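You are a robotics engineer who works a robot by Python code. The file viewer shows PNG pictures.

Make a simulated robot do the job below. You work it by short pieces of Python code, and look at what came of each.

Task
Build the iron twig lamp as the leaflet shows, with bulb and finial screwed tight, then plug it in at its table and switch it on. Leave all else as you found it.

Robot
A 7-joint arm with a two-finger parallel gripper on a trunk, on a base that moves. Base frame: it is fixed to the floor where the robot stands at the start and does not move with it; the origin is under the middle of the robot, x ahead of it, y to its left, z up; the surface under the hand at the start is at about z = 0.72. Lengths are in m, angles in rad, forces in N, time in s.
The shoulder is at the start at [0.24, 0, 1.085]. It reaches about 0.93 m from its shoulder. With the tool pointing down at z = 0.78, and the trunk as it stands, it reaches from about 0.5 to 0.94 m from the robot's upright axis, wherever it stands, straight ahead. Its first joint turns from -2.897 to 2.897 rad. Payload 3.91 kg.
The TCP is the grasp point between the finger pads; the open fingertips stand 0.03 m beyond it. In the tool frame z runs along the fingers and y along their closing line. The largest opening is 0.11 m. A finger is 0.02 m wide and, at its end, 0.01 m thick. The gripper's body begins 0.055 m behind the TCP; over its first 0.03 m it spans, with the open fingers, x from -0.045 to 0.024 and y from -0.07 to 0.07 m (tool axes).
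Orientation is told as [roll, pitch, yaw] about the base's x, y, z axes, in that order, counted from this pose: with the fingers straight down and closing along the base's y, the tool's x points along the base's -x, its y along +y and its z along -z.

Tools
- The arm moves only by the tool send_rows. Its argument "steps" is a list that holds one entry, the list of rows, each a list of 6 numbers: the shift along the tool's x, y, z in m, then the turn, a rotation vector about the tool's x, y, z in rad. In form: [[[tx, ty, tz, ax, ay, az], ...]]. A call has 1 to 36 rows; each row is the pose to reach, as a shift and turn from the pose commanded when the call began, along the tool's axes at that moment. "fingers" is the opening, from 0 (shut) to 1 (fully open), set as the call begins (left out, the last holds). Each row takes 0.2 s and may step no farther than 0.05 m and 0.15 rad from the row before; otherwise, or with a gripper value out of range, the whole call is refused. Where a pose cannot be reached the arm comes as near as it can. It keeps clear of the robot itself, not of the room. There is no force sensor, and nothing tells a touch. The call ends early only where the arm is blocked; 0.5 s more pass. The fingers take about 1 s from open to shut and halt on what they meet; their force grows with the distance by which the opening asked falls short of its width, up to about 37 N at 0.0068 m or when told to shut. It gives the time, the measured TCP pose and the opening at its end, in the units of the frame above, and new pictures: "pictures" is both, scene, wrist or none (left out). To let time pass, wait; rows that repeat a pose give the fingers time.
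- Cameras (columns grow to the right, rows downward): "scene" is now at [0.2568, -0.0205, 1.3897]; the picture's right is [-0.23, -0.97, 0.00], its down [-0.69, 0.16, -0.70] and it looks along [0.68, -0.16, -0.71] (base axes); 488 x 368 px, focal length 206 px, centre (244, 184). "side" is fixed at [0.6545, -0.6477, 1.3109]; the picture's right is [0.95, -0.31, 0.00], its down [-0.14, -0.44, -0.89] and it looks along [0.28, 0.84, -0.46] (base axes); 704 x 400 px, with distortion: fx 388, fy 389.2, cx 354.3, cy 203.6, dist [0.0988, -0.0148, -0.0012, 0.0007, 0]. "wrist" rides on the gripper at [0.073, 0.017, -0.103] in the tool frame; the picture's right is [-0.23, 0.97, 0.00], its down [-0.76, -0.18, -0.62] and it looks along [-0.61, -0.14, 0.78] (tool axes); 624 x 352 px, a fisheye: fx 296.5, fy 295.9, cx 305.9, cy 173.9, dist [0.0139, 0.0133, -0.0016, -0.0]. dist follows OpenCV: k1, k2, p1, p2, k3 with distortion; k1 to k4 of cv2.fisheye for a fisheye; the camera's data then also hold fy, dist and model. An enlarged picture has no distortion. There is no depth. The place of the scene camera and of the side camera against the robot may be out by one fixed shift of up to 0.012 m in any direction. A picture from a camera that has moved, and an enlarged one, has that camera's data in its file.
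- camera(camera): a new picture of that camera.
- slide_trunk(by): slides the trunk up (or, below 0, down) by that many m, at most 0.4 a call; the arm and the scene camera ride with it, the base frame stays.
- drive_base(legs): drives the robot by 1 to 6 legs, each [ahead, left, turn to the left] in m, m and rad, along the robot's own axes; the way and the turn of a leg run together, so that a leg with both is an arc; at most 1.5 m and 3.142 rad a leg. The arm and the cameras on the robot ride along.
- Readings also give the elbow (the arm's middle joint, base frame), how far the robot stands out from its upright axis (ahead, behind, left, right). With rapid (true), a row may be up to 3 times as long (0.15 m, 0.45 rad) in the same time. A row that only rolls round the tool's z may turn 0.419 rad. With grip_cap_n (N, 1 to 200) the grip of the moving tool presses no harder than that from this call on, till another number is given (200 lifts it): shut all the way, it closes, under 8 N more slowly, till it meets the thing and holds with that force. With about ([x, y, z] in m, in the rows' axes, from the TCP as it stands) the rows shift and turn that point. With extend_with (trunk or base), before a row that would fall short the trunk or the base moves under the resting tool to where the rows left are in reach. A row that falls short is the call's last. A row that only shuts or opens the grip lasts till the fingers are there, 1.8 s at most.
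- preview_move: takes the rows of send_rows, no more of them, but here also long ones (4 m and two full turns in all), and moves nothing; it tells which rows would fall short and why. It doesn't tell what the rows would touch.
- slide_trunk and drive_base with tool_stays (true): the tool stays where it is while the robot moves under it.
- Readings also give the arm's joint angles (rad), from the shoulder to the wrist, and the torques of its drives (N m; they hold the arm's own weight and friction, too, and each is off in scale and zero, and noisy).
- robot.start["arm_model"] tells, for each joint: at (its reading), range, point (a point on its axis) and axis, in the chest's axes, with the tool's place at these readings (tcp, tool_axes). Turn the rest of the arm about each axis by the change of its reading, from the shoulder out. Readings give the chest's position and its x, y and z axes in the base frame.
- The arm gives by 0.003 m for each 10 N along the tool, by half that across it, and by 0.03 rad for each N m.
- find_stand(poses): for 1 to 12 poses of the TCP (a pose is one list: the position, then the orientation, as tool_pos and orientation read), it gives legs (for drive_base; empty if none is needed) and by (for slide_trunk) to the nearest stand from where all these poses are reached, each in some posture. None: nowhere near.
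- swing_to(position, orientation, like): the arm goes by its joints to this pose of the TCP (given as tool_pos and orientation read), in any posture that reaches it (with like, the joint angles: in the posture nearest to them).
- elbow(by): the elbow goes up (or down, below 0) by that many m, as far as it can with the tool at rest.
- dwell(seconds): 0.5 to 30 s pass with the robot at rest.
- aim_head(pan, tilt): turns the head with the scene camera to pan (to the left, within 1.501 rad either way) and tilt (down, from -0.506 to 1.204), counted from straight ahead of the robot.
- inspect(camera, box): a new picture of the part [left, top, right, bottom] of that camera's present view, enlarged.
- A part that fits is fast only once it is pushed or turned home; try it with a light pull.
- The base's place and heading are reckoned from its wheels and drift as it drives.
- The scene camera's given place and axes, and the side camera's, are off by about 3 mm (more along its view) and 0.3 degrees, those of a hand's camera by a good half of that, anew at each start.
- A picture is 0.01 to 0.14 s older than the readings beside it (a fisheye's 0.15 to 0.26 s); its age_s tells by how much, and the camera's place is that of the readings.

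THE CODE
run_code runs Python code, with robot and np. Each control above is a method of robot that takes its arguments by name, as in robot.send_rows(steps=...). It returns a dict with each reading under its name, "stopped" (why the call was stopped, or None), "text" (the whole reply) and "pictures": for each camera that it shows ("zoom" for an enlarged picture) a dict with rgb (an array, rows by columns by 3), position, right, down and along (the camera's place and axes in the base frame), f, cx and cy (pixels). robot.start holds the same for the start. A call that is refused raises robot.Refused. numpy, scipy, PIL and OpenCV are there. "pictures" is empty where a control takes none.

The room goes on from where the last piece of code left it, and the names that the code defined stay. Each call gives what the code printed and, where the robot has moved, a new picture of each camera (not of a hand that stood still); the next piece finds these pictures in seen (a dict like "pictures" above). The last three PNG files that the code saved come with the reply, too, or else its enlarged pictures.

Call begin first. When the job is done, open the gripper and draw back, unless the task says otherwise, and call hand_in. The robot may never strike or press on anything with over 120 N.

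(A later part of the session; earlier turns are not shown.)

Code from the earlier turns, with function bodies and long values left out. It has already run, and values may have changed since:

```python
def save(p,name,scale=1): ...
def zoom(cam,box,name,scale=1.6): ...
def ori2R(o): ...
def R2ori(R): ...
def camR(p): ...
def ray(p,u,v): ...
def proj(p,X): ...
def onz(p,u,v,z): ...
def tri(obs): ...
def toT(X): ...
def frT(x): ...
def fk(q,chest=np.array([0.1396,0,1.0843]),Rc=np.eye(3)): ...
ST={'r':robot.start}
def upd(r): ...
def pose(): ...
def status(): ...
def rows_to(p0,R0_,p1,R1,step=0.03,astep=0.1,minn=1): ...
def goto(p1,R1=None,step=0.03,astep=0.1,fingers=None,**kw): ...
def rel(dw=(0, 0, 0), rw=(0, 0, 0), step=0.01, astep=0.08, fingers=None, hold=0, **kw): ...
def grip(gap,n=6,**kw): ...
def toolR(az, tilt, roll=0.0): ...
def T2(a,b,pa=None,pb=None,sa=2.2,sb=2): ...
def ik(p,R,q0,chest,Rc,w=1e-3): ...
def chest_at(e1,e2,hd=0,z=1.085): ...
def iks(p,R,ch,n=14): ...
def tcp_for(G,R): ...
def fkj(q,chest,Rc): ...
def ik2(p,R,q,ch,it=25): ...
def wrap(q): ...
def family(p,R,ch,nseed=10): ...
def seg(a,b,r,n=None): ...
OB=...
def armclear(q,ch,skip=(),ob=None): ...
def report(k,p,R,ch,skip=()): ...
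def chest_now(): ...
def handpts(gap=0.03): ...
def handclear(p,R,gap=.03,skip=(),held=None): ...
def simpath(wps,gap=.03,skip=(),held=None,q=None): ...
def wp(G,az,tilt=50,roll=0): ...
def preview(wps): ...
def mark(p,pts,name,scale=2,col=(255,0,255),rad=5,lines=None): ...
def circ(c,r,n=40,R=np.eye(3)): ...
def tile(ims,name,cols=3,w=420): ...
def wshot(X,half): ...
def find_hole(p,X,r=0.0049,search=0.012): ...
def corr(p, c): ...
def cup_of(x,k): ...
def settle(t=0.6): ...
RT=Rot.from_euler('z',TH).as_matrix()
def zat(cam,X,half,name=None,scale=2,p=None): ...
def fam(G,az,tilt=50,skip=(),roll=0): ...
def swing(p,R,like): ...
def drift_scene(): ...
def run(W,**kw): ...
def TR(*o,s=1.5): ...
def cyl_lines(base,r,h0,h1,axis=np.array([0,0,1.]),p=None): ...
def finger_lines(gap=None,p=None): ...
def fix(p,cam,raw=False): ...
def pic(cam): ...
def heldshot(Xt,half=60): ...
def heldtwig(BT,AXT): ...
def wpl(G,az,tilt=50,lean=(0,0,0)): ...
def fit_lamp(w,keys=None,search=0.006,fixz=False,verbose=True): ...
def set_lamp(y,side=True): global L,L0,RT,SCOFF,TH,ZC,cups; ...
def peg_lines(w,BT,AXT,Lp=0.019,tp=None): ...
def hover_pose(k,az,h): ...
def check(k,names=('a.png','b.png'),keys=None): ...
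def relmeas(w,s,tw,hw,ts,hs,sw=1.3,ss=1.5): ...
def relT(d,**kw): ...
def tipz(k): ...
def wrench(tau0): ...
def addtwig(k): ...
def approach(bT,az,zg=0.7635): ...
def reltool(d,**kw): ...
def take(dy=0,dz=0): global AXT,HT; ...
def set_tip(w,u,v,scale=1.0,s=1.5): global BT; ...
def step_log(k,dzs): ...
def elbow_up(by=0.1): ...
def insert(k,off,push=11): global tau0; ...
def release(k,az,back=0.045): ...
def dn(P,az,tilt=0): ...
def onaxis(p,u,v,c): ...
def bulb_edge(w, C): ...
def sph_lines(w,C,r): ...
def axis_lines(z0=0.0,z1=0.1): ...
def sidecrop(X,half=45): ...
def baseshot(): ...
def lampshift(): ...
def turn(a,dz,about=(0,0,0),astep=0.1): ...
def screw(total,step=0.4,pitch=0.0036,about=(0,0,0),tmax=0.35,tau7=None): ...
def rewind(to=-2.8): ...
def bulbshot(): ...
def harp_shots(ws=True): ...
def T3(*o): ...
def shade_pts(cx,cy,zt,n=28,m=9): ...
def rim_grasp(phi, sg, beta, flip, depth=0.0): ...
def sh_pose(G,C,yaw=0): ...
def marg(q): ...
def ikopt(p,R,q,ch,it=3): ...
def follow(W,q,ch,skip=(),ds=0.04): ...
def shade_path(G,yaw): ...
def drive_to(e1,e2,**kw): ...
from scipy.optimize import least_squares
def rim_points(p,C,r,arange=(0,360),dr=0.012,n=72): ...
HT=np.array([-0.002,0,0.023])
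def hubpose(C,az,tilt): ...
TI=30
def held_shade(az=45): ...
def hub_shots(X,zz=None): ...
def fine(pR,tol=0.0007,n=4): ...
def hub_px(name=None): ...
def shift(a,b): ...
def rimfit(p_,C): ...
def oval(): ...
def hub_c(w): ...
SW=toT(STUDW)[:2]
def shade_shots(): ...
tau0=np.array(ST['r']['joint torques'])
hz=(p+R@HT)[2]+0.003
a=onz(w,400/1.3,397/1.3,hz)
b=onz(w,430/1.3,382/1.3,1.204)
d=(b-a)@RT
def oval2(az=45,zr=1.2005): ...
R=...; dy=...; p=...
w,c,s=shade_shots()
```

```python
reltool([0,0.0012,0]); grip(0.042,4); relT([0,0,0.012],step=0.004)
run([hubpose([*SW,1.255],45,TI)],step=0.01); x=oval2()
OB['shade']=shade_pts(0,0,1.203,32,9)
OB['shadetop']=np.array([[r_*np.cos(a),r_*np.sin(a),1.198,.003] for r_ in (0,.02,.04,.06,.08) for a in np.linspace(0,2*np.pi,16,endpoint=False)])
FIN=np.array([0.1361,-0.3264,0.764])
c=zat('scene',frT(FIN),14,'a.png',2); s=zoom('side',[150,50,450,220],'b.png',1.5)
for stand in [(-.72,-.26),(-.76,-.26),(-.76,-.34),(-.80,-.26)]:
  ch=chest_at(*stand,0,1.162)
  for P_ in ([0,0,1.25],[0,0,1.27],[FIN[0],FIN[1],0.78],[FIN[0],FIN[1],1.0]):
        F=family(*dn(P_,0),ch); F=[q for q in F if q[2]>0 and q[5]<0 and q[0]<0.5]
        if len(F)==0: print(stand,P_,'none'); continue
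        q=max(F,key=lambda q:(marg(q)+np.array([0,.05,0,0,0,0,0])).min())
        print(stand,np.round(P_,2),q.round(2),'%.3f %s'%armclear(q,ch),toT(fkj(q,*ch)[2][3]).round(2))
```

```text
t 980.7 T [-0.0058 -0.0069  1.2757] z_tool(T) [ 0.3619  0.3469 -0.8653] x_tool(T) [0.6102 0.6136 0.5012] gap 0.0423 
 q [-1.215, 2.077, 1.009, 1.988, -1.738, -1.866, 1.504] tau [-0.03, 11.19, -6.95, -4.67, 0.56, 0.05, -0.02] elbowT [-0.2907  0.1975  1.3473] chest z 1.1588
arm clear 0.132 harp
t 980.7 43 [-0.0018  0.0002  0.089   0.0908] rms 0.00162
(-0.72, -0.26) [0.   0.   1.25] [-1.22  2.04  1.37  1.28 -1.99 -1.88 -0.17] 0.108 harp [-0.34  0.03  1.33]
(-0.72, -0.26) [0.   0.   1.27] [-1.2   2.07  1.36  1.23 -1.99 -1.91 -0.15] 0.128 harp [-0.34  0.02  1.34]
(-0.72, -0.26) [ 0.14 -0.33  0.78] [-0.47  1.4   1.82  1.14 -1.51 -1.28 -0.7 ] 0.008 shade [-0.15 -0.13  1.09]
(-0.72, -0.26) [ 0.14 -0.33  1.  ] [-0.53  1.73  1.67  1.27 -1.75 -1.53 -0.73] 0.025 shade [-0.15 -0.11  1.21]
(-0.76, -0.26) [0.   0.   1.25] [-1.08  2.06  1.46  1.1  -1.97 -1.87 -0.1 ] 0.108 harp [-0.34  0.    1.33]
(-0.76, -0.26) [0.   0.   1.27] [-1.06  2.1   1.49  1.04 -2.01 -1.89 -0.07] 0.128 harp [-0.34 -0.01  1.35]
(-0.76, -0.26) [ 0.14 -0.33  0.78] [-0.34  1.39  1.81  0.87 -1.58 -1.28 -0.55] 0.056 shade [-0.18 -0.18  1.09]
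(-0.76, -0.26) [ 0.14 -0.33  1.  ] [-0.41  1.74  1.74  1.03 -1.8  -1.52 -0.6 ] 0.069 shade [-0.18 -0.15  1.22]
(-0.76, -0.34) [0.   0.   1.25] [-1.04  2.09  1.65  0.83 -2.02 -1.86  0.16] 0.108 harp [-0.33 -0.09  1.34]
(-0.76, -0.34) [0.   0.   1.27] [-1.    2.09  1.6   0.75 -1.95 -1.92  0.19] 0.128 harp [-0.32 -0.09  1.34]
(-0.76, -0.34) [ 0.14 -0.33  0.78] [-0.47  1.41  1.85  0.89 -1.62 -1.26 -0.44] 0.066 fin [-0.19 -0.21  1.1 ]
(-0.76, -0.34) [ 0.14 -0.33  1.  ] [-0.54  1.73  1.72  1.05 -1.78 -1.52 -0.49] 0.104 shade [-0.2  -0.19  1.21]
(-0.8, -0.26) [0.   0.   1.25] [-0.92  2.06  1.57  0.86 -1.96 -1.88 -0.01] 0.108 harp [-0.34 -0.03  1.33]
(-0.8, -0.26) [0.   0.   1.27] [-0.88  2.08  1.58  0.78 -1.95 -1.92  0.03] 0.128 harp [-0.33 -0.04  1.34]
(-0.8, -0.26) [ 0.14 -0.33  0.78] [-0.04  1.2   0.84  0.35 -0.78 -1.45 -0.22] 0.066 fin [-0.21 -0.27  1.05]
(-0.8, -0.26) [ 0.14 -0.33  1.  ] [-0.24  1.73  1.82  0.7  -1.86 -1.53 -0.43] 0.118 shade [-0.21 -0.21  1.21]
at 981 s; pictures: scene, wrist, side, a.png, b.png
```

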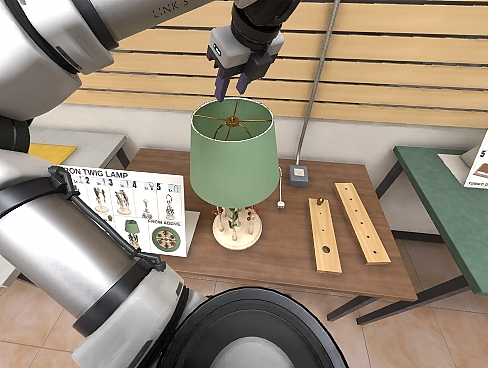

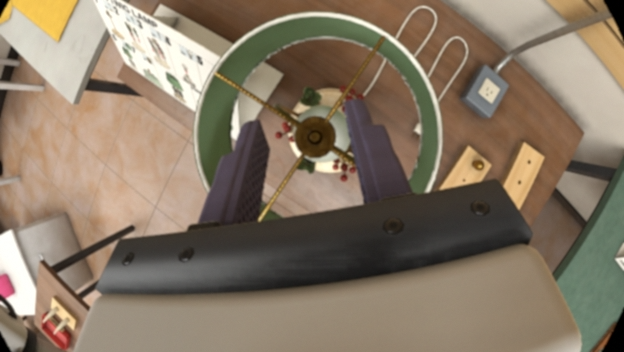

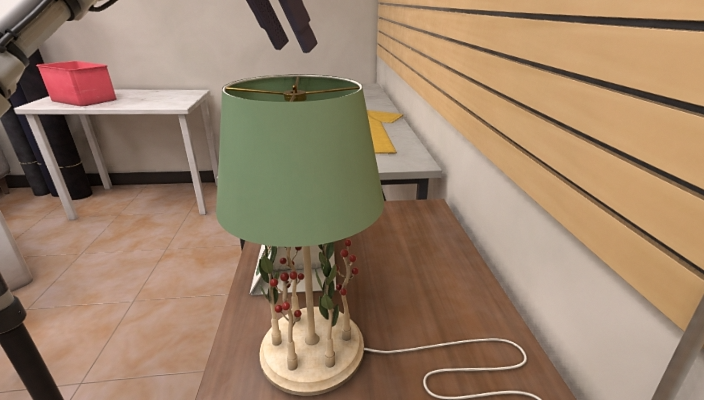

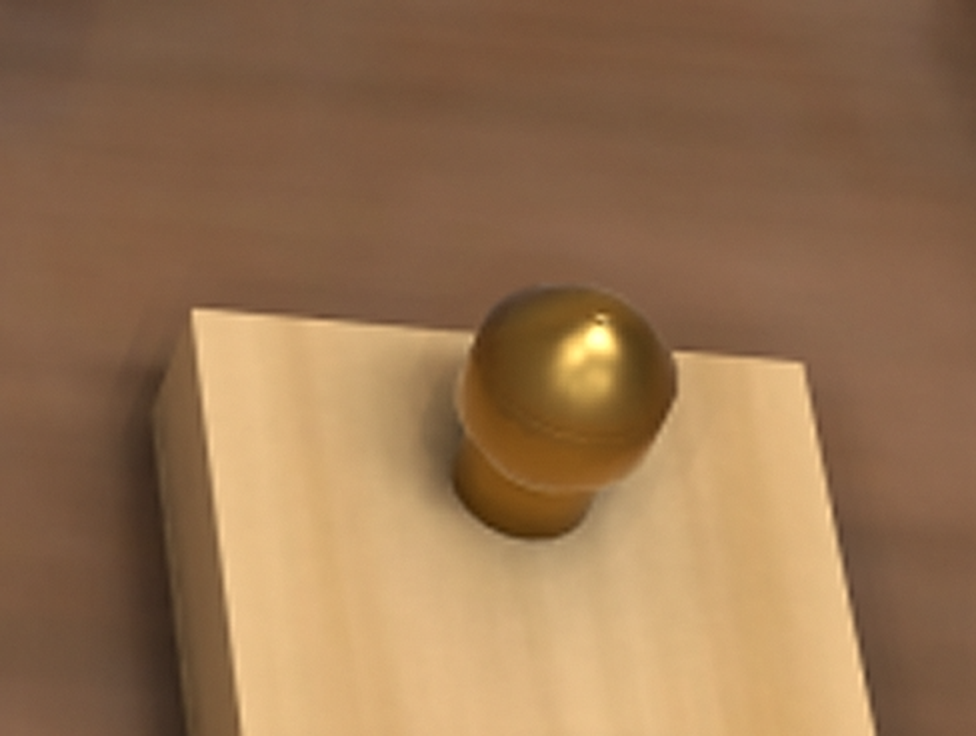

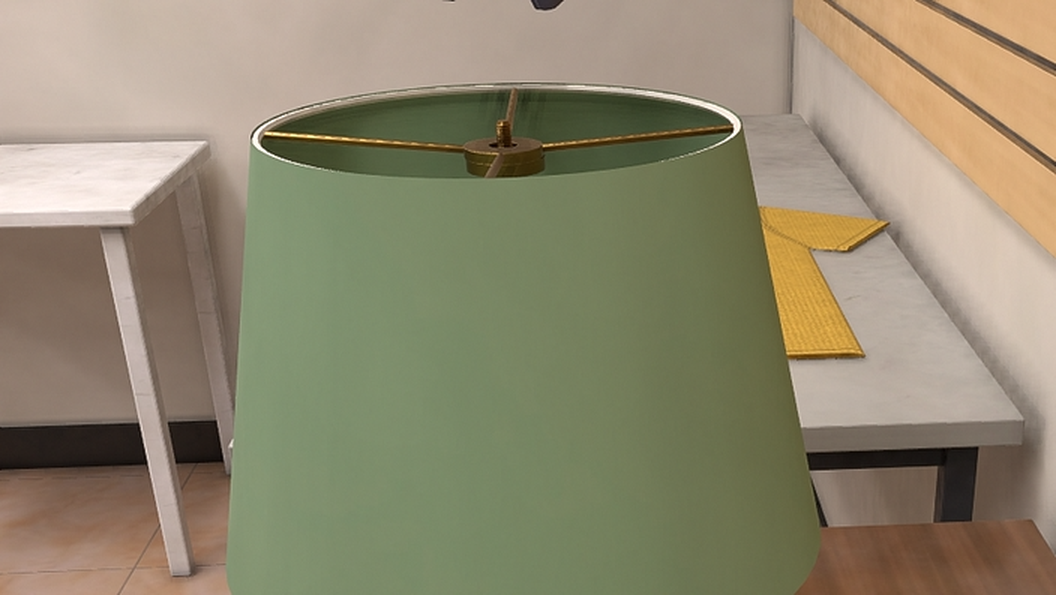

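```python
print(OB['green'].min(0),OB['green'].max(0))
cb=zat('scene',frT([0,0,1.198]),20)
run([hubpose([-0.03,-0.02,1.28],30,TI)])
drive_to(-0.74,-0.36)
```

```text
[-0.19 -0.81  0.83  0.01] [ 0.48 -0.69  0.83  0.01]
t 982.4 T [-0.0371 -0.0239  1.3006] z_tool(T) [ 0.4272  0.2539 -0.8678] x_tool(T) [0.7504 0.4358 0.4969] gap 0.0423 
 q [-1.251, 2.04, 0.85, 2.037, -1.81, -1.881, 1.7] tau [-0.11, 10.96, -6.55, -4.7, 0.55, 0.12, -0.03] elbowT [-0.3034  0.2087  1.3393] chest z 1.1558
arm clear 0.147 shade
None robot at [-0.7323 -0.3565  0.    ] 0.009565006385355984
t 985.8 T [-0.1119 -0.2995  1.3012] z_tool(T) [ 0.4277  0.253  -0.8678] x_tool(T) [0.7513 0.4343 0.4969] gap 0.0423 
 q [-1.251, 2.04, 0.85, 2.037, -1.81, -1.881, 1.7] tau [-0.19, 10.64, -6.5, -4.88, 0.57, 0.12, 0.01] elbowT [-0.3776 -0.0675  1.3392] chest z 1.1558
at 986 s; pictures: scene, wrist, side, 1721_zoom.png
```

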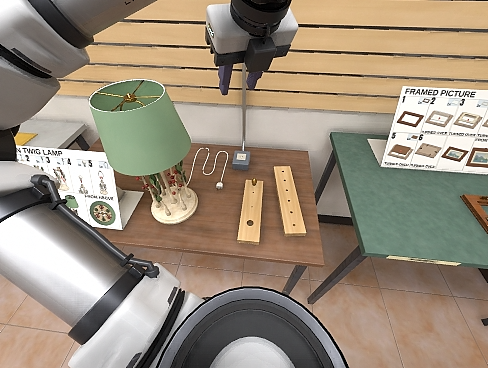

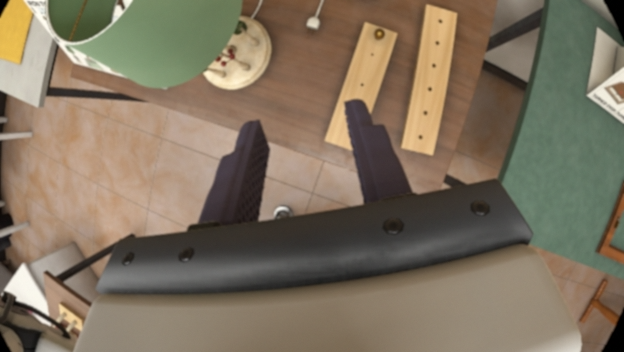

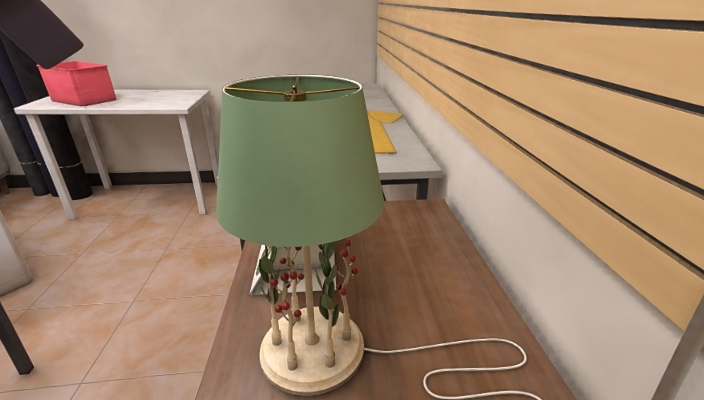

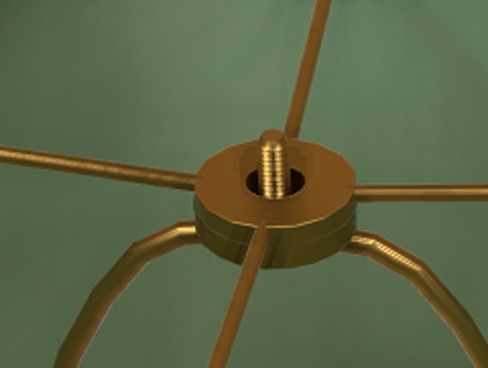

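```python
W=[dn([0.0,-0.33,1.12],-120),dn([FIN[0],FIN[1],0.88],-90)]
simpath(W+[dn([FIN[0],FIN[1],0.88],0),dn([FIN[0],FIN[1],0.78],0)],0.045); r=preview(W)
if 'every row is in reach' in r['text']:
    run(W)
    f1=zat('wrist',frT(FIN),30); mark(f1,[frT(FIN),frT([FIN[0],FIN[1],0.742])],'a.png',1.3)
    run([dn([FIN[0],FIN[1],0.86],0)])
    f2=zat('wrist',frT(FIN),34); mark(f2,[frT(FIN),frT([FIN[0],FIN[1],0.742])],'b.png',1.3)
    f3=zat('scene',frT(FIN),12); mark(f3,[frT(FIN),frT([FIN[0],FIN[1],0.742])],'c.png',2)
```

```text
wp [ 0.   -0.33  1.12] True arm 0.124 shade hand 0.162 shade lim 0.13 j2 [-0.94  1.85  1.37  1.71 -1.87 -1.72  1.28] elb [-0.27 -0.1   1.26]
wp [ 0.136 -0.326  0.88 ] True arm 0.069 shade hand 0.073 fin lim 0.31 j6 [-0.62  1.53  1.72  1.19 -1.59 -1.42  1.02] elb [-0.19 -0.17  1.14]
wp [ 0.136 -0.326  0.88 ] True arm 0.070 shade hand 0.073 fin lim 0.58 j6 [-0.62  1.54  1.72  1.19 -1.6  -1.42 -0.55] elb [-0.19 -0.17  1.14]
wp [ 0.136 -0.326  0.78 ] True arm 0.066 fin hand 0.003 fin lim 0.62 j6 [-0.57  1.4   1.8   1.07 -1.53 -1.29 -0.51] elb [-0.18 -0.19  1.09]
every row is in reach
t 991.3 T [ 0.1355 -0.3282  0.8784] z_tool(T) [ 0.007 -0.005 -1.   ] x_tool(T) [ 0.0026  1.     -0.005 ] gap 0.0423 
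 q [-0.628, 1.527, 1.707, 1.196, -1.581, -1.422, 1.016] tau [-0.6, 20.3, -8.54, -0.32, 0.0, 0.06, -0.01] elbowT [-0.188  -0.1699  1.1361] chest z 1.1562
arm clear 0.069 shade
t 995.6 T [ 0.1368 -0.3257  0.862 ] z_tool(T) [-0.002 -0.003 -1.   ] x_tool(T) [-1.     -0.0006  0.002 ] gap 0.0423 
 q [-0.618, 1.508, 1.719, 1.169, -1.573, -1.41, -0.543] tau [-0.18, 20.59, -8.58, -0.38, -0.05, 0.04, 0.01] elbowT [-0.185  -0.1719  1.1233] chest z 1.1525
arm clear 0.068 shade
at 996 s; pictures: scene, wrist, side, a.png, b.png, c.png
```

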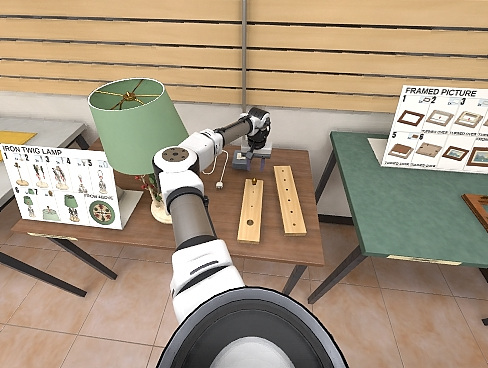

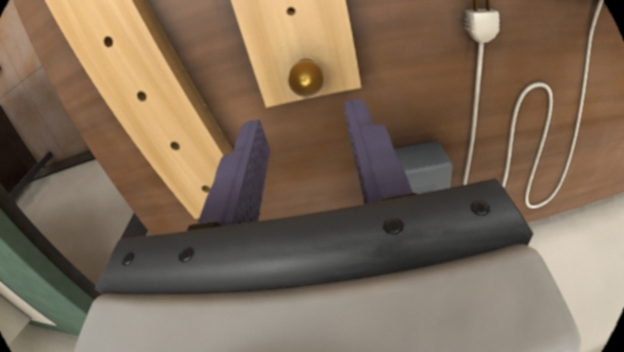

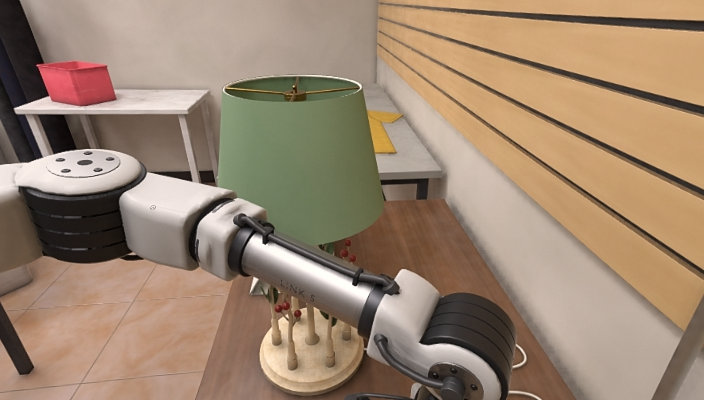

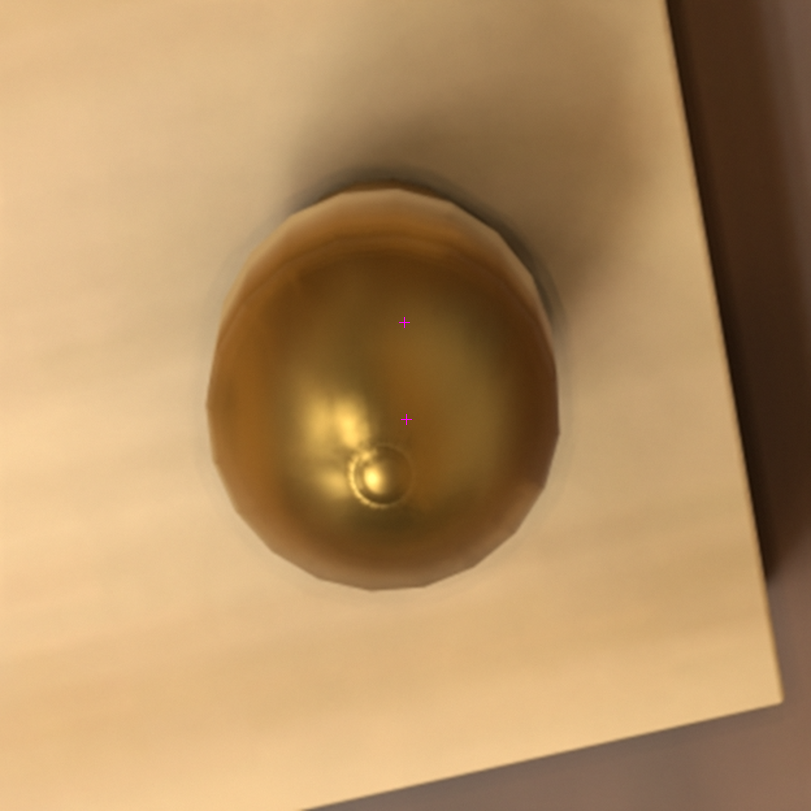

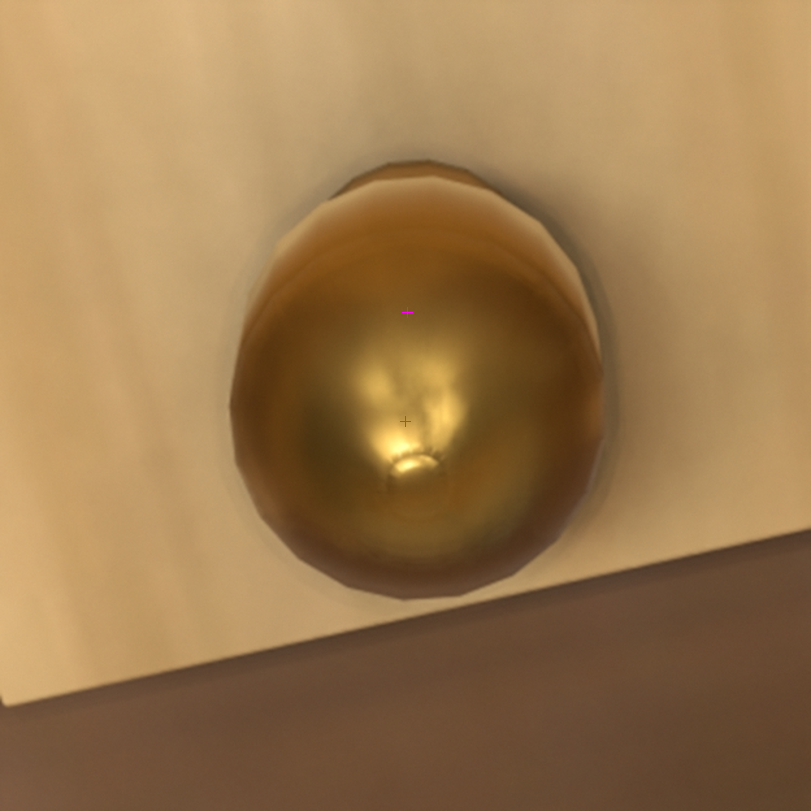

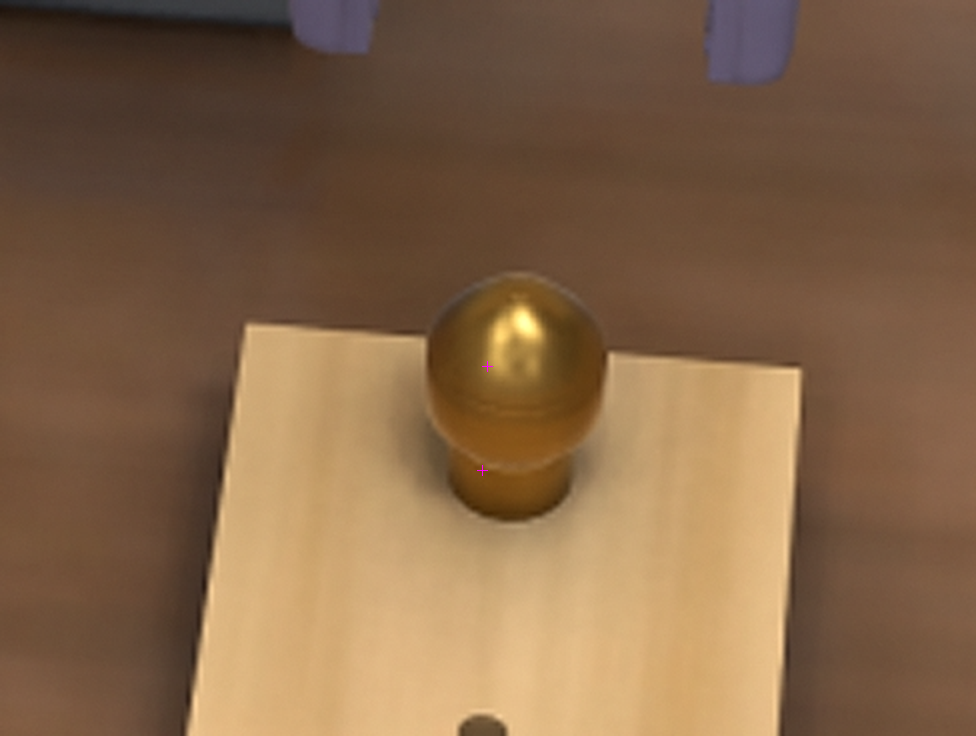

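```python
X,e=T3((f1,380,477,1.3),(f2,416,478,1.3)); print('tip',toT(X),e)
Y,e=T3((f1,383,413,1.3),(f2,418,413,1.3)); print('widest',toT(Y),e)
print('dia',np.linalg.norm(onz(f2,230/1.3,410/1.3,Y[2])-onz(f2,605/1.3,410/1.3,Y[2])))
ax=toT(X)[:2]
def fin_lines(ax,z0,prof): return [circ(frT([*ax,z0+h]),r_) for h,r_ in prof]
prof=[(0,.009),(0.013,.0105),(0.022,.013),(0.034,.002)]
mark(f2,[X],'a.png',1.3,lines=fin_lines(ax,0.741,prof))
mark(f3,[X],'b.png',2,lines=fin_lines(ax+[0,-0.004],0.741,prof))
```

```text
tip [ 0.1346 -0.3252  0.7783] [0.0001, 0.0001]
widest [ 0.1349 -0.3251  0.7661] [0.0002, 0.0002]
dia 0.025189848213549453
at 996 s; pictures: a.png, b.png
```

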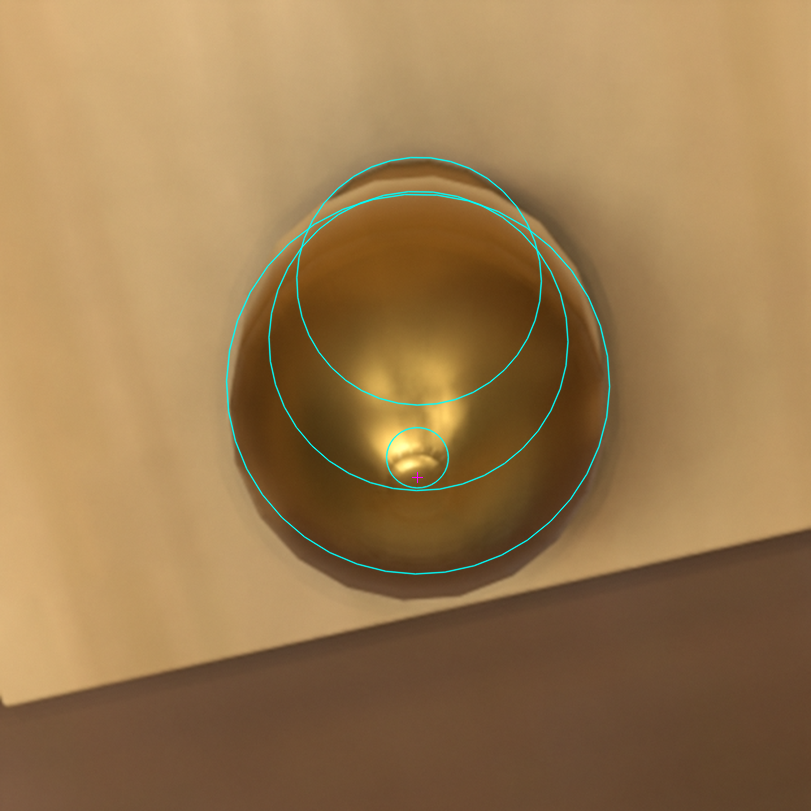

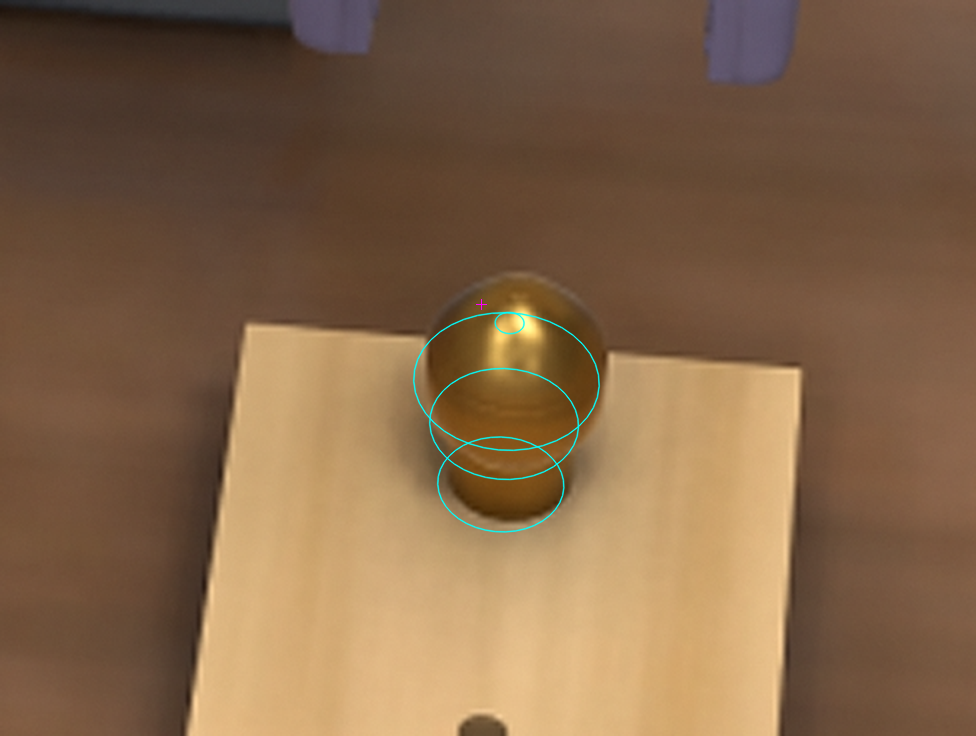

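```python
ax=(toT(X)[:2]+toT(Y)[:2])/2
grip(0.04,2,grip_cap_n=200)
tg=dn([*ax,0.780],0)
run([dn([*ax,0.815],0)],step=0.015); tau0=np.array(ST['r']['joint torques']); run([tg],step=0.007); fine(tg,tol=0.0005,n=3)
def fin_shots():
    p,R=pose(); A=[p+R@np.array([0,0,z]) for z in (0.002,0.014,0.0385)]
    w=zat('wrist',A[1],60); mark(w,A,'a.png',1.3,lines=[circ(A[1],.0126,R=R),circ(A[2],.0088,R=R)])
    c=zat('scene',A[1],12); mark(c,A,'b.png',2)
    return w,c
w,c=fin_shots(); print(wrench(tau0))
```

```text
t 998.4 T [ 0.1347 -0.3248  0.8138] z_tool(T) [-0.001  0.004 -1.   ] x_tool(T) [-1.     -0.0006  0.001 ] gap 0.0402 
 q [-0.597, 1.419, 1.752, 1.115, -1.508, -1.349, -0.527] tau [-0.33, 20.43, -8.08, -0.2, -0.07, -0.02, 0.01] elbowT [-0.1854 -0.1837  1.1011] chest z 1.1638
arm clear 0.069 shade
t 1000.2 T [ 0.1347 -0.3256  0.7807] z_tool(T) [-0.003 -0.004 -1.   ] x_tool(T) [-1.     -0.0006  0.003 ] gap 0.0402 
 q [-0.579, 1.365, 1.758, 1.07, -1.48, -1.311, -0.508] tau [-0.02, 20.74, -7.88, 0.23, -0.03, -0.01, 0.01] elbowT [-0.1852 -0.1867  1.0818] chest z 1.1639
arm clear 0.069 fin
fine err [-0.0007 -0.0004 -0.0007]
[ 3.3809  0.0779 -1.6483]
at 1004 s; pictures: scene, wrist, side, a.png, b.png
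```

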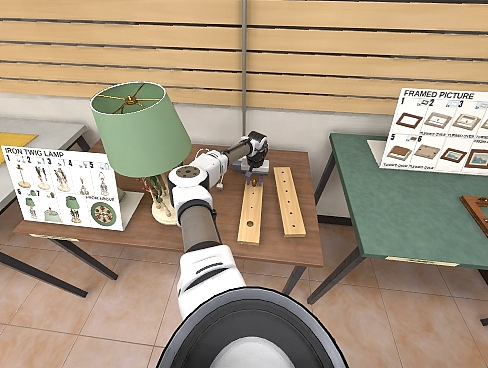

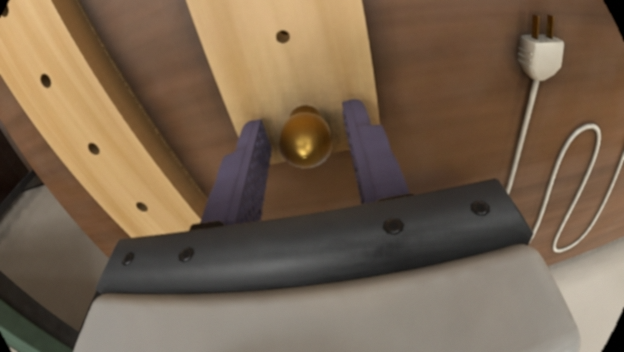

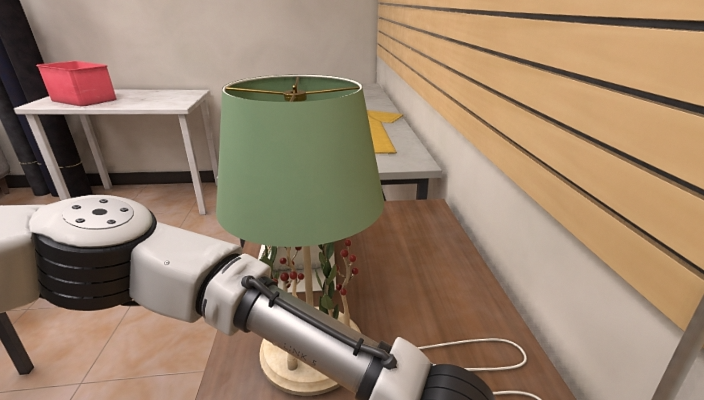

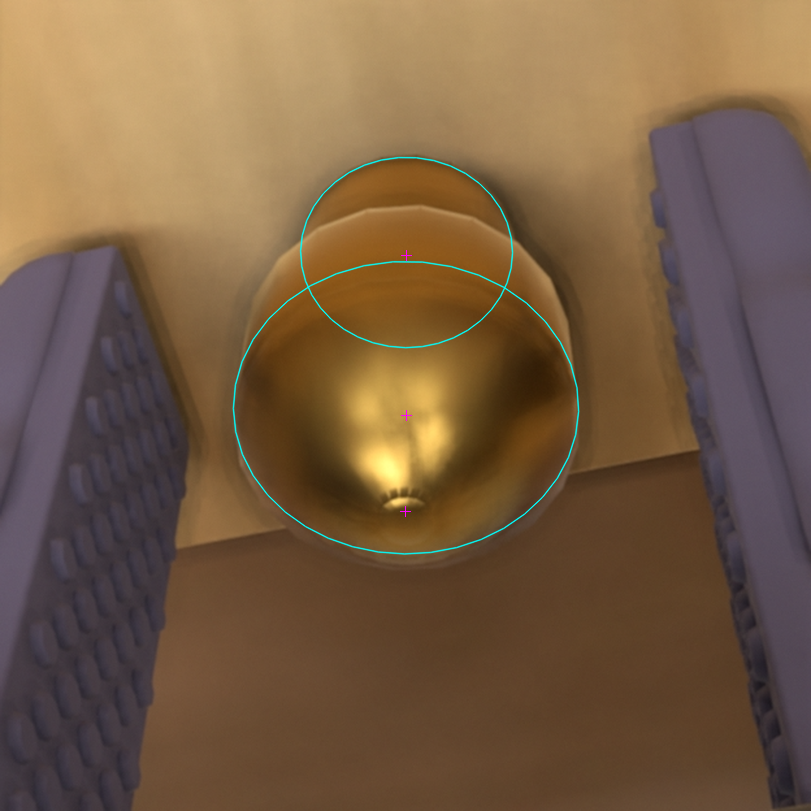

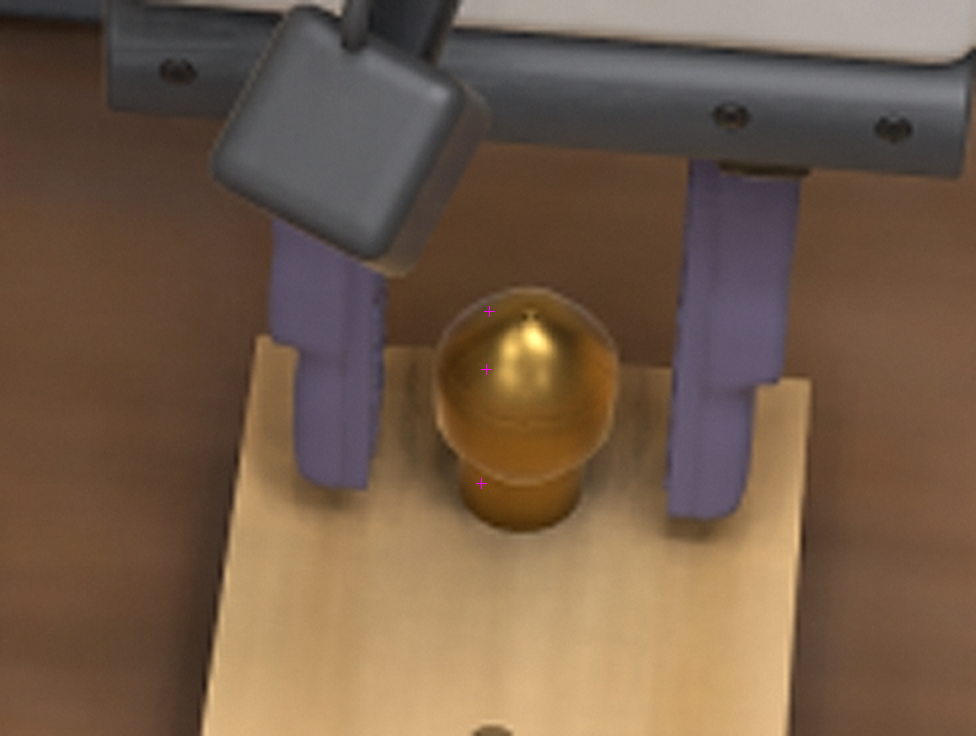

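```python
grip(0.030,4); grip(0,7); settle(); status(); tau0=np.array(ST['r']['joint torques'])
w,c=fin_shots()
for i in range(3):
    relT([0,0,0.004]); print(toT(pose()[0]),wrench(tau0))
relT([0,0,0.02],step=0.01); status()
w,c=fin_shots()
```

```text
t 1007.6 T [ 0.1354 -0.3247  0.7806] z_tool(T) [-0.003 -0.002 -1.   ] x_tool(T) [-1.     -0.0006  0.003 ] gap 0.0237 
 q [-0.583, 1.365, 1.758, 1.07, -1.478, -1.311, -0.506] tau [0.03, 20.18, -7.93, 0.53, -0.04, 0.04, 0.03] elbowT [-0.1853 -0.1892  1.0823] chest z 1.1638
[ 0.1346 -0.3249  0.7846] [-0.6652 -0.2276  0.1944]
[ 0.1348 -0.3245  0.7888] [-0.14  -0.366 -0.077]
[ 0.1337 -0.3243  0.7929] [-0.0293 -0.0982 -0.0847]
t 1012.5 T [ 0.1347 -0.3243  0.8127] z_tool(T) [-0.003 -0.002 -1.   ] x_tool(T) [-1.     -0.0006  0.003 ] gap 0.0237 
 q [-0.602, 1.417, 1.751, 1.117, -1.513, -1.344, -0.522] tau [-0.21, 20.34, -8.18, 0.08, -0.08, 0.04, -0.02] elbowT [-0.1837 -0.1802  1.1011] chest z 1.1636
at 1013 s; pictures: scene, wrist, side, a.png, b.png
```

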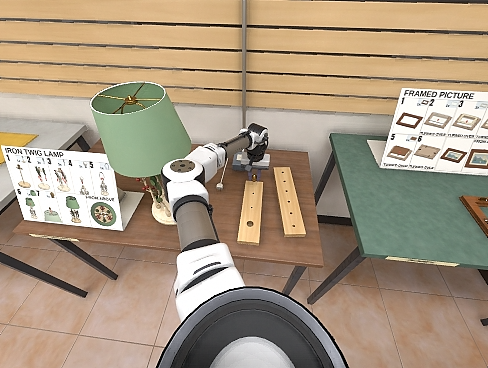

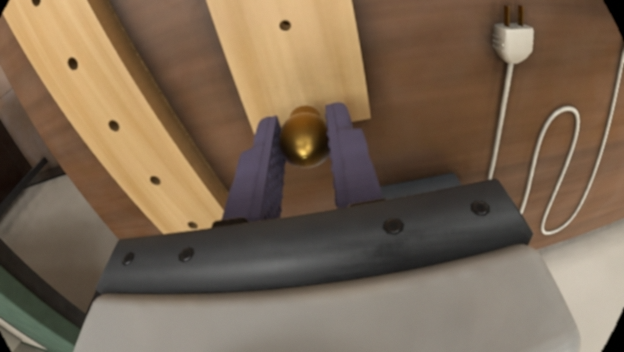

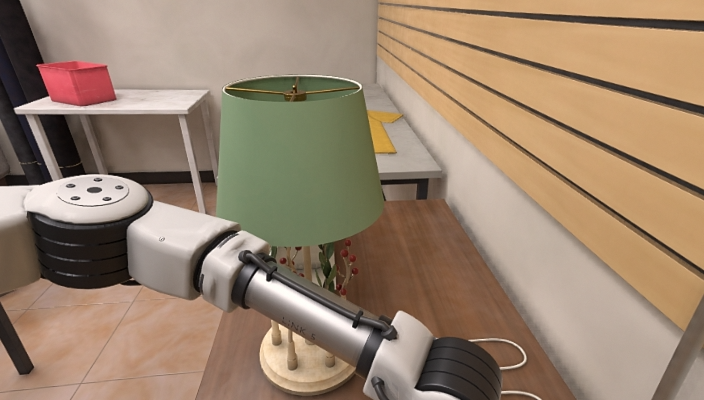

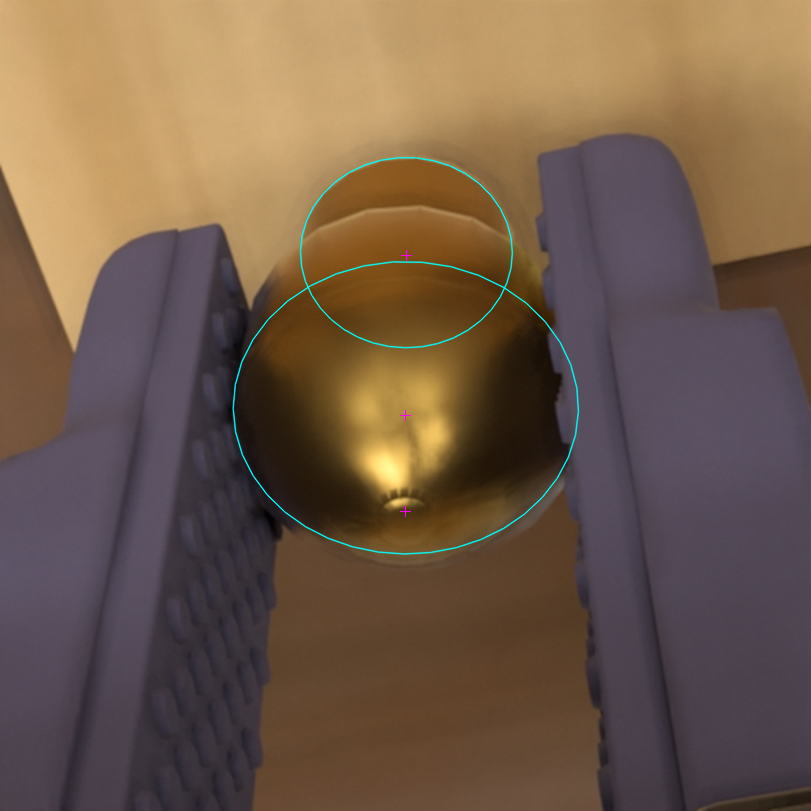

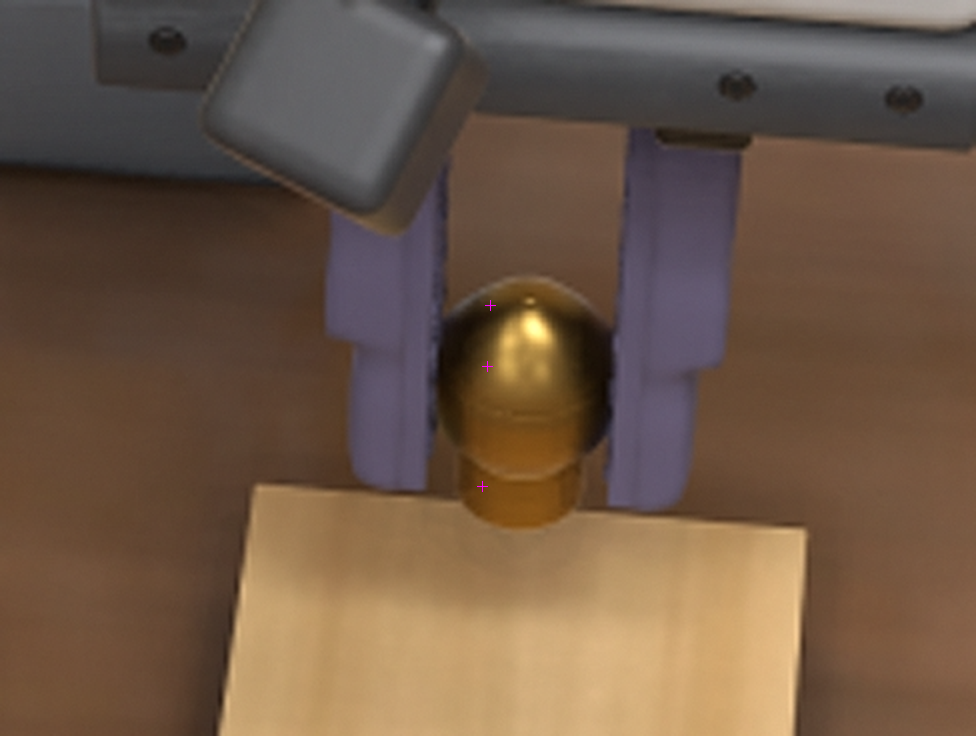

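```python
held=np.array([[0,0,0.014,.013],[0,0,0.03,.009]])
W=[dn([0.09,-0.33,1.0],0),dn([-0.0,-0.30,1.20],0),dn([-0.0,-0.24,1.263],0),dn([0,0,1.263],0)]
simpath(W,0.024,held=held); r=preview(W)
def fin_shots2():
    p,R=pose(); B=p+R@np.array([0,0,.0385]); m=(B+frT([0,0,1.204]))/2
    s=zat('side',m+[0,0,.006],30); mark(s,[B,frT([0,0,1.204])],'a.png',1.5)
    c=zat('scene',m+[0,0,.004],16); mark(c,[B,frT([0,0,1.204])],'b.png',2)
    w=zat('wrist',m,45); mark(w,[B,frT([0,0,1.204])],'c.png',1.3,lines=[circ(B,.0088,R=R)])
    return s,c,w
if 'every row is in reach' in r['text']:
    run(W[:3],step=0.02); run(W[3:],step=0.015)
    s,c,w=fin_shots2()
```

```text
wp [ 0.09 -0.33  1.  ] True arm 0.067 shade hand 0.015 fin lim 0.43 j6 [-0.76  1.67  1.58  1.44 -1.68 -1.57 -0.67] elb [-0.21 -0.13  1.2 ]
wp [-0.  -0.3  1.2] True arm 0.084 shade hand 0.147 shade lim 0.18 j6 [-0.97  1.93  1.28  1.59 -1.95 -1.83 -0.72] elb [-0.28 -0.1   1.3 ]
wp [ 0.    -0.24   1.263] True arm 0.159 shade hand 0.130 shade lim 0.06 j6 [-1.01  2.    1.23  1.42 -1.97 -1.95 -0.54] elb [-0.3  -0.1   1.32]
wp [0.    0.    1.263] True arm 0.121 harp hand 0.017 harp lim 0.00 j6 [-1.09  1.97  1.32  0.88 -1.74 -2.01  0.14] elb [-0.32 -0.08  1.31]
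every row is in reach
t 1020.1 T [-0.0005 -0.2401  1.2612] z_tool(T) [-0.001  0.002 -1.   ] x_tool(T) [-1.     -0.0026  0.001 ] gap 0.0237 
 q [-1.011, 1.984, 1.213, 1.419, -1.957, -1.958, -0.55] tau [-0.19, 15.96, -7.81, -2.36, -0.11, 0.08, -0.03] elbowT [-0.2996 -0.0972  1.3174] chest z 1.1607
arm clear 0.173 shade
t 1024.5 T [ 0.0008 -0.0008  1.2625] z_tool(T) [ 0.008  -0.0031 -1.    ] x_tool(T) [-0.9999  0.0074 -0.008 ] gap 0.0237 
 q [-1.086, 1.962, 1.304, 0.876, -1.724, -2.009, 0.141] tau [0.24, 19.97, -6.41, -0.51, -0.05, 0.08, 0.01] elbowT [-0.3146 -0.0763  1.3075] chest z 1.1616
arm clear 0.121 harp
at 1024 s; pictures: scene, wrist, side, a.png, b.png, c.png
```

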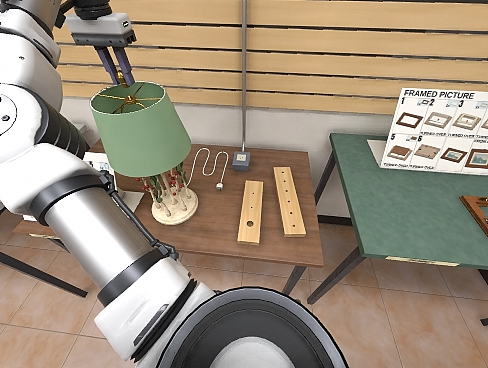

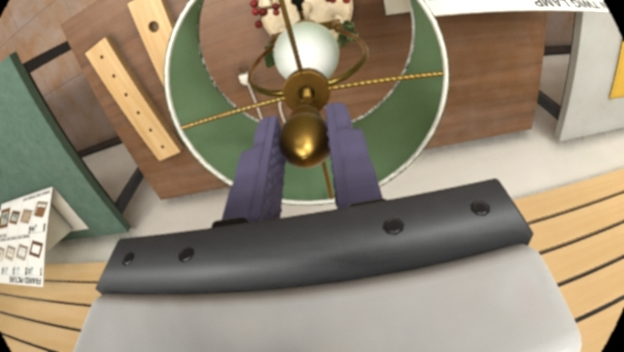

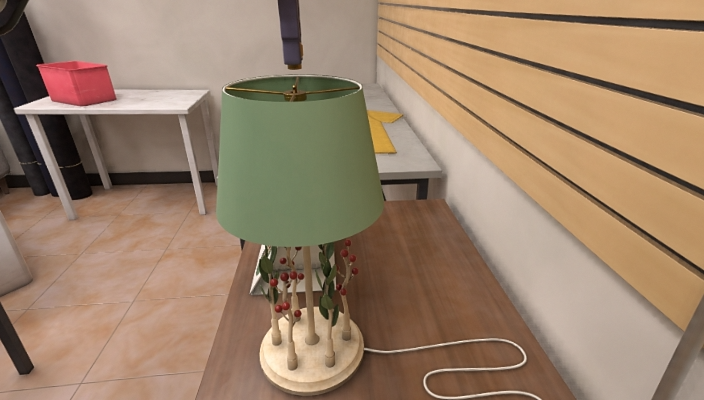

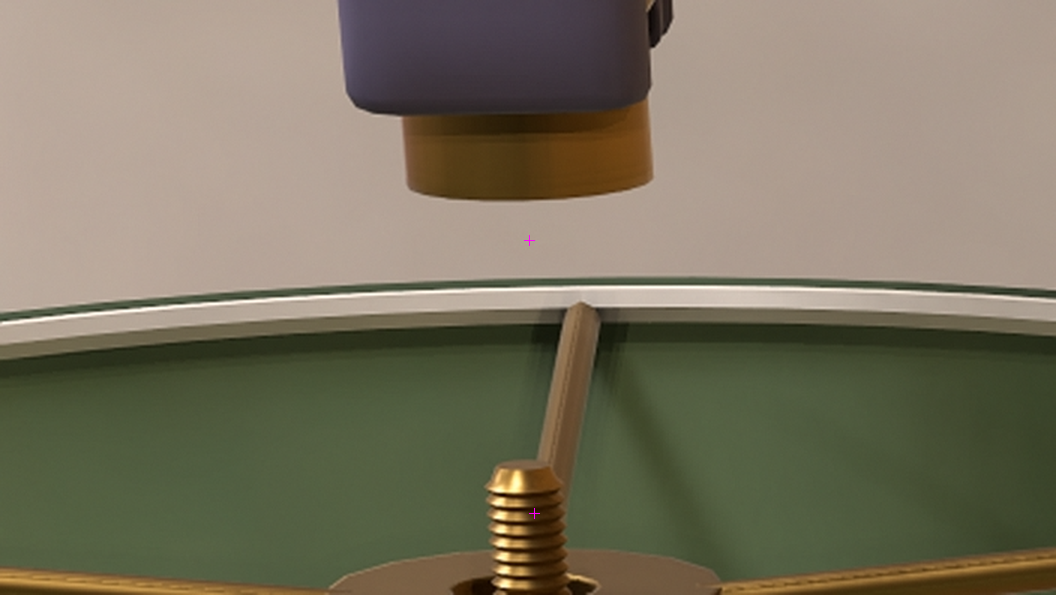

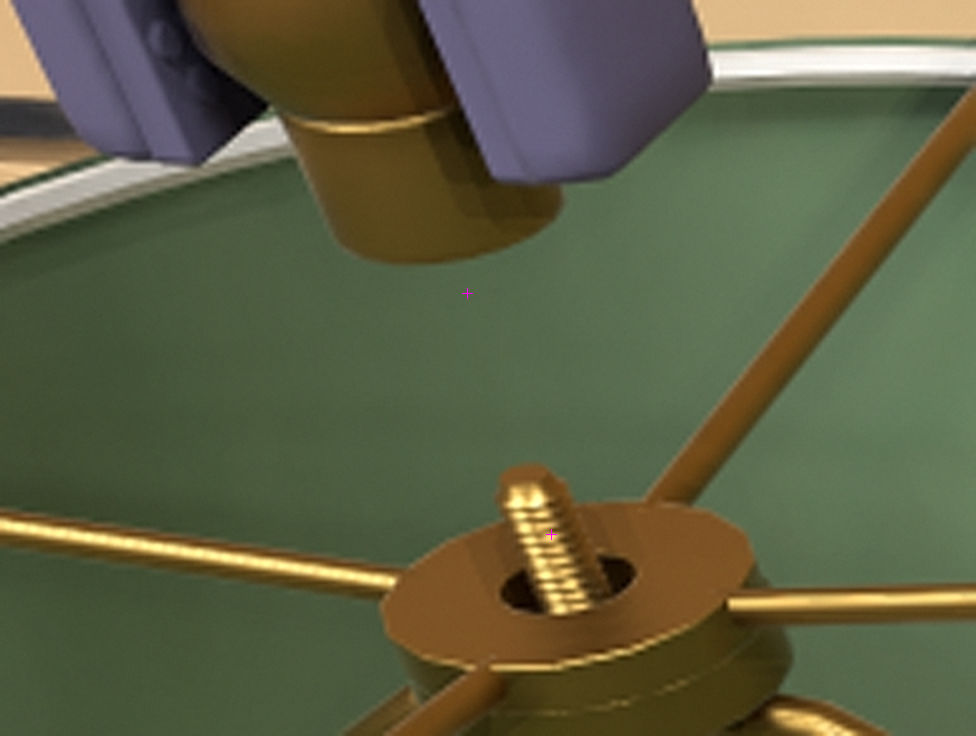

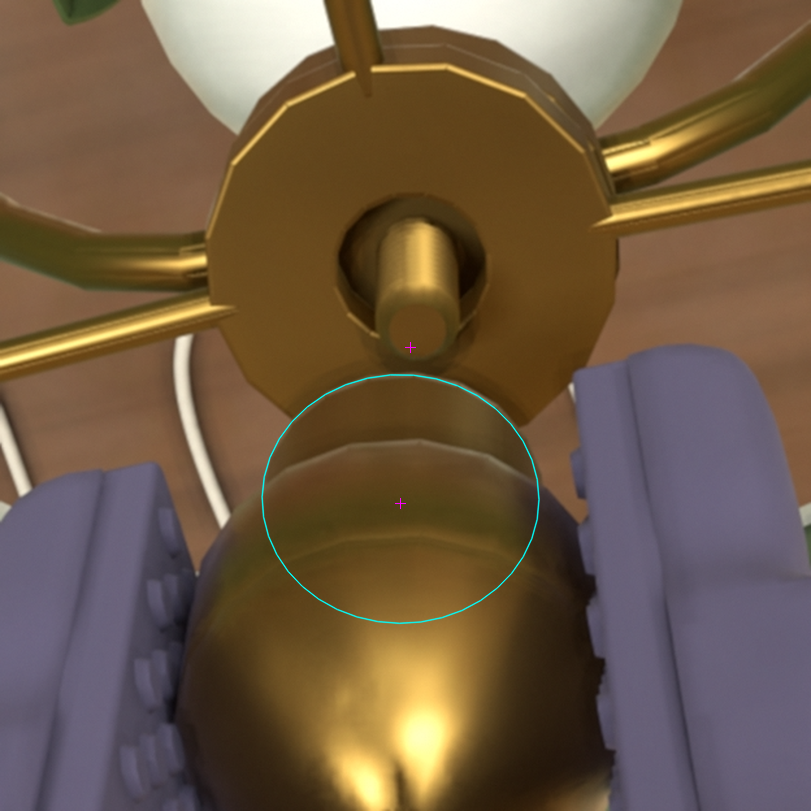

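```python
elbow_up(0.035)
run([dn([0,0,1.256],0)],step=0.01)
rewind(-2.75); status()
p,R=pose(); az_=np.degrees(np.arctan2(*(-(RT.T@R[:,0]))[[1,0]])); print(az_)
run([dn([0,0,1.2465],az_)],step=0.005)
s,c,w=fin_shots2()
```

```text
t 1026.0 T [ 0.0009 -0.0007  1.2625] z_tool(T) [ 0.007  -0.0031 -1.    ] x_tool(T) [-0.9999  0.0074 -0.007 ] gap 0.0237 
 q [-1.105, 2.096, 1.588, 0.878, -2.002, -1.876, 0.183] tau [-0.07, 19.42, -6.65, -3.18, 0.01, 0.04, -0.01] elbowT [-0.3272 -0.089   1.342 ] chest z 1.1615
arm clear 0.120 harp
t 1027.3 T [0.0014 0.0004 1.2565] z_tool(T) [-0.001 -0.    -1.   ] x_tool(T) [-1.     -0.0016  0.001 ] gap 0.0237 
 q [-1.105, 2.087, 1.592, 0.883, -1.998, -1.876, 0.173] tau [-0.11, 19.46, -6.41, -3.23, -0.03, 0.0, 0.02] elbowT [-0.328  -0.09    1.3414] chest z 1.1615
arm clear 0.113 harp
t 1030.3 T [ 0.0006 -0.0006  1.2569] z_tool(T) [-0.0027  0.0016 -1.    ] x_tool(T) [ 0.9759 -0.2183 -0.003 ] gap 0.0237 
 q [-1.107, 2.131, 1.681, 0.892, -2.08, -1.836, -2.731] tau [0.27, 19.63, -5.88, -3.52, -0.01, 0.08, 0.05] elbowT [-0.3276 -0.0944  1.3491] chest z 1.1614
167.3933444389923
t 1031.7 T [0.0002 0.0002 1.2462] z_tool(T) [-0.0027  0.0016 -1.    ] x_tool(T) [ 0.9759 -0.2183 -0.003 ] gap 0.0237 
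 q [-1.126, 2.121, 1.676, 0.93, -2.077, -1.815, -2.745] tau [-0.11, 19.46, -6.9, -3.86, 0.0, 0.04, 0.0] elbowT [-0.3327 -0.0908  1.3471] chest z 1.1614
arm clear 0.103 harp
at 1032 s; pictures: scene, wrist, side, a.png, b.png, c.png
```

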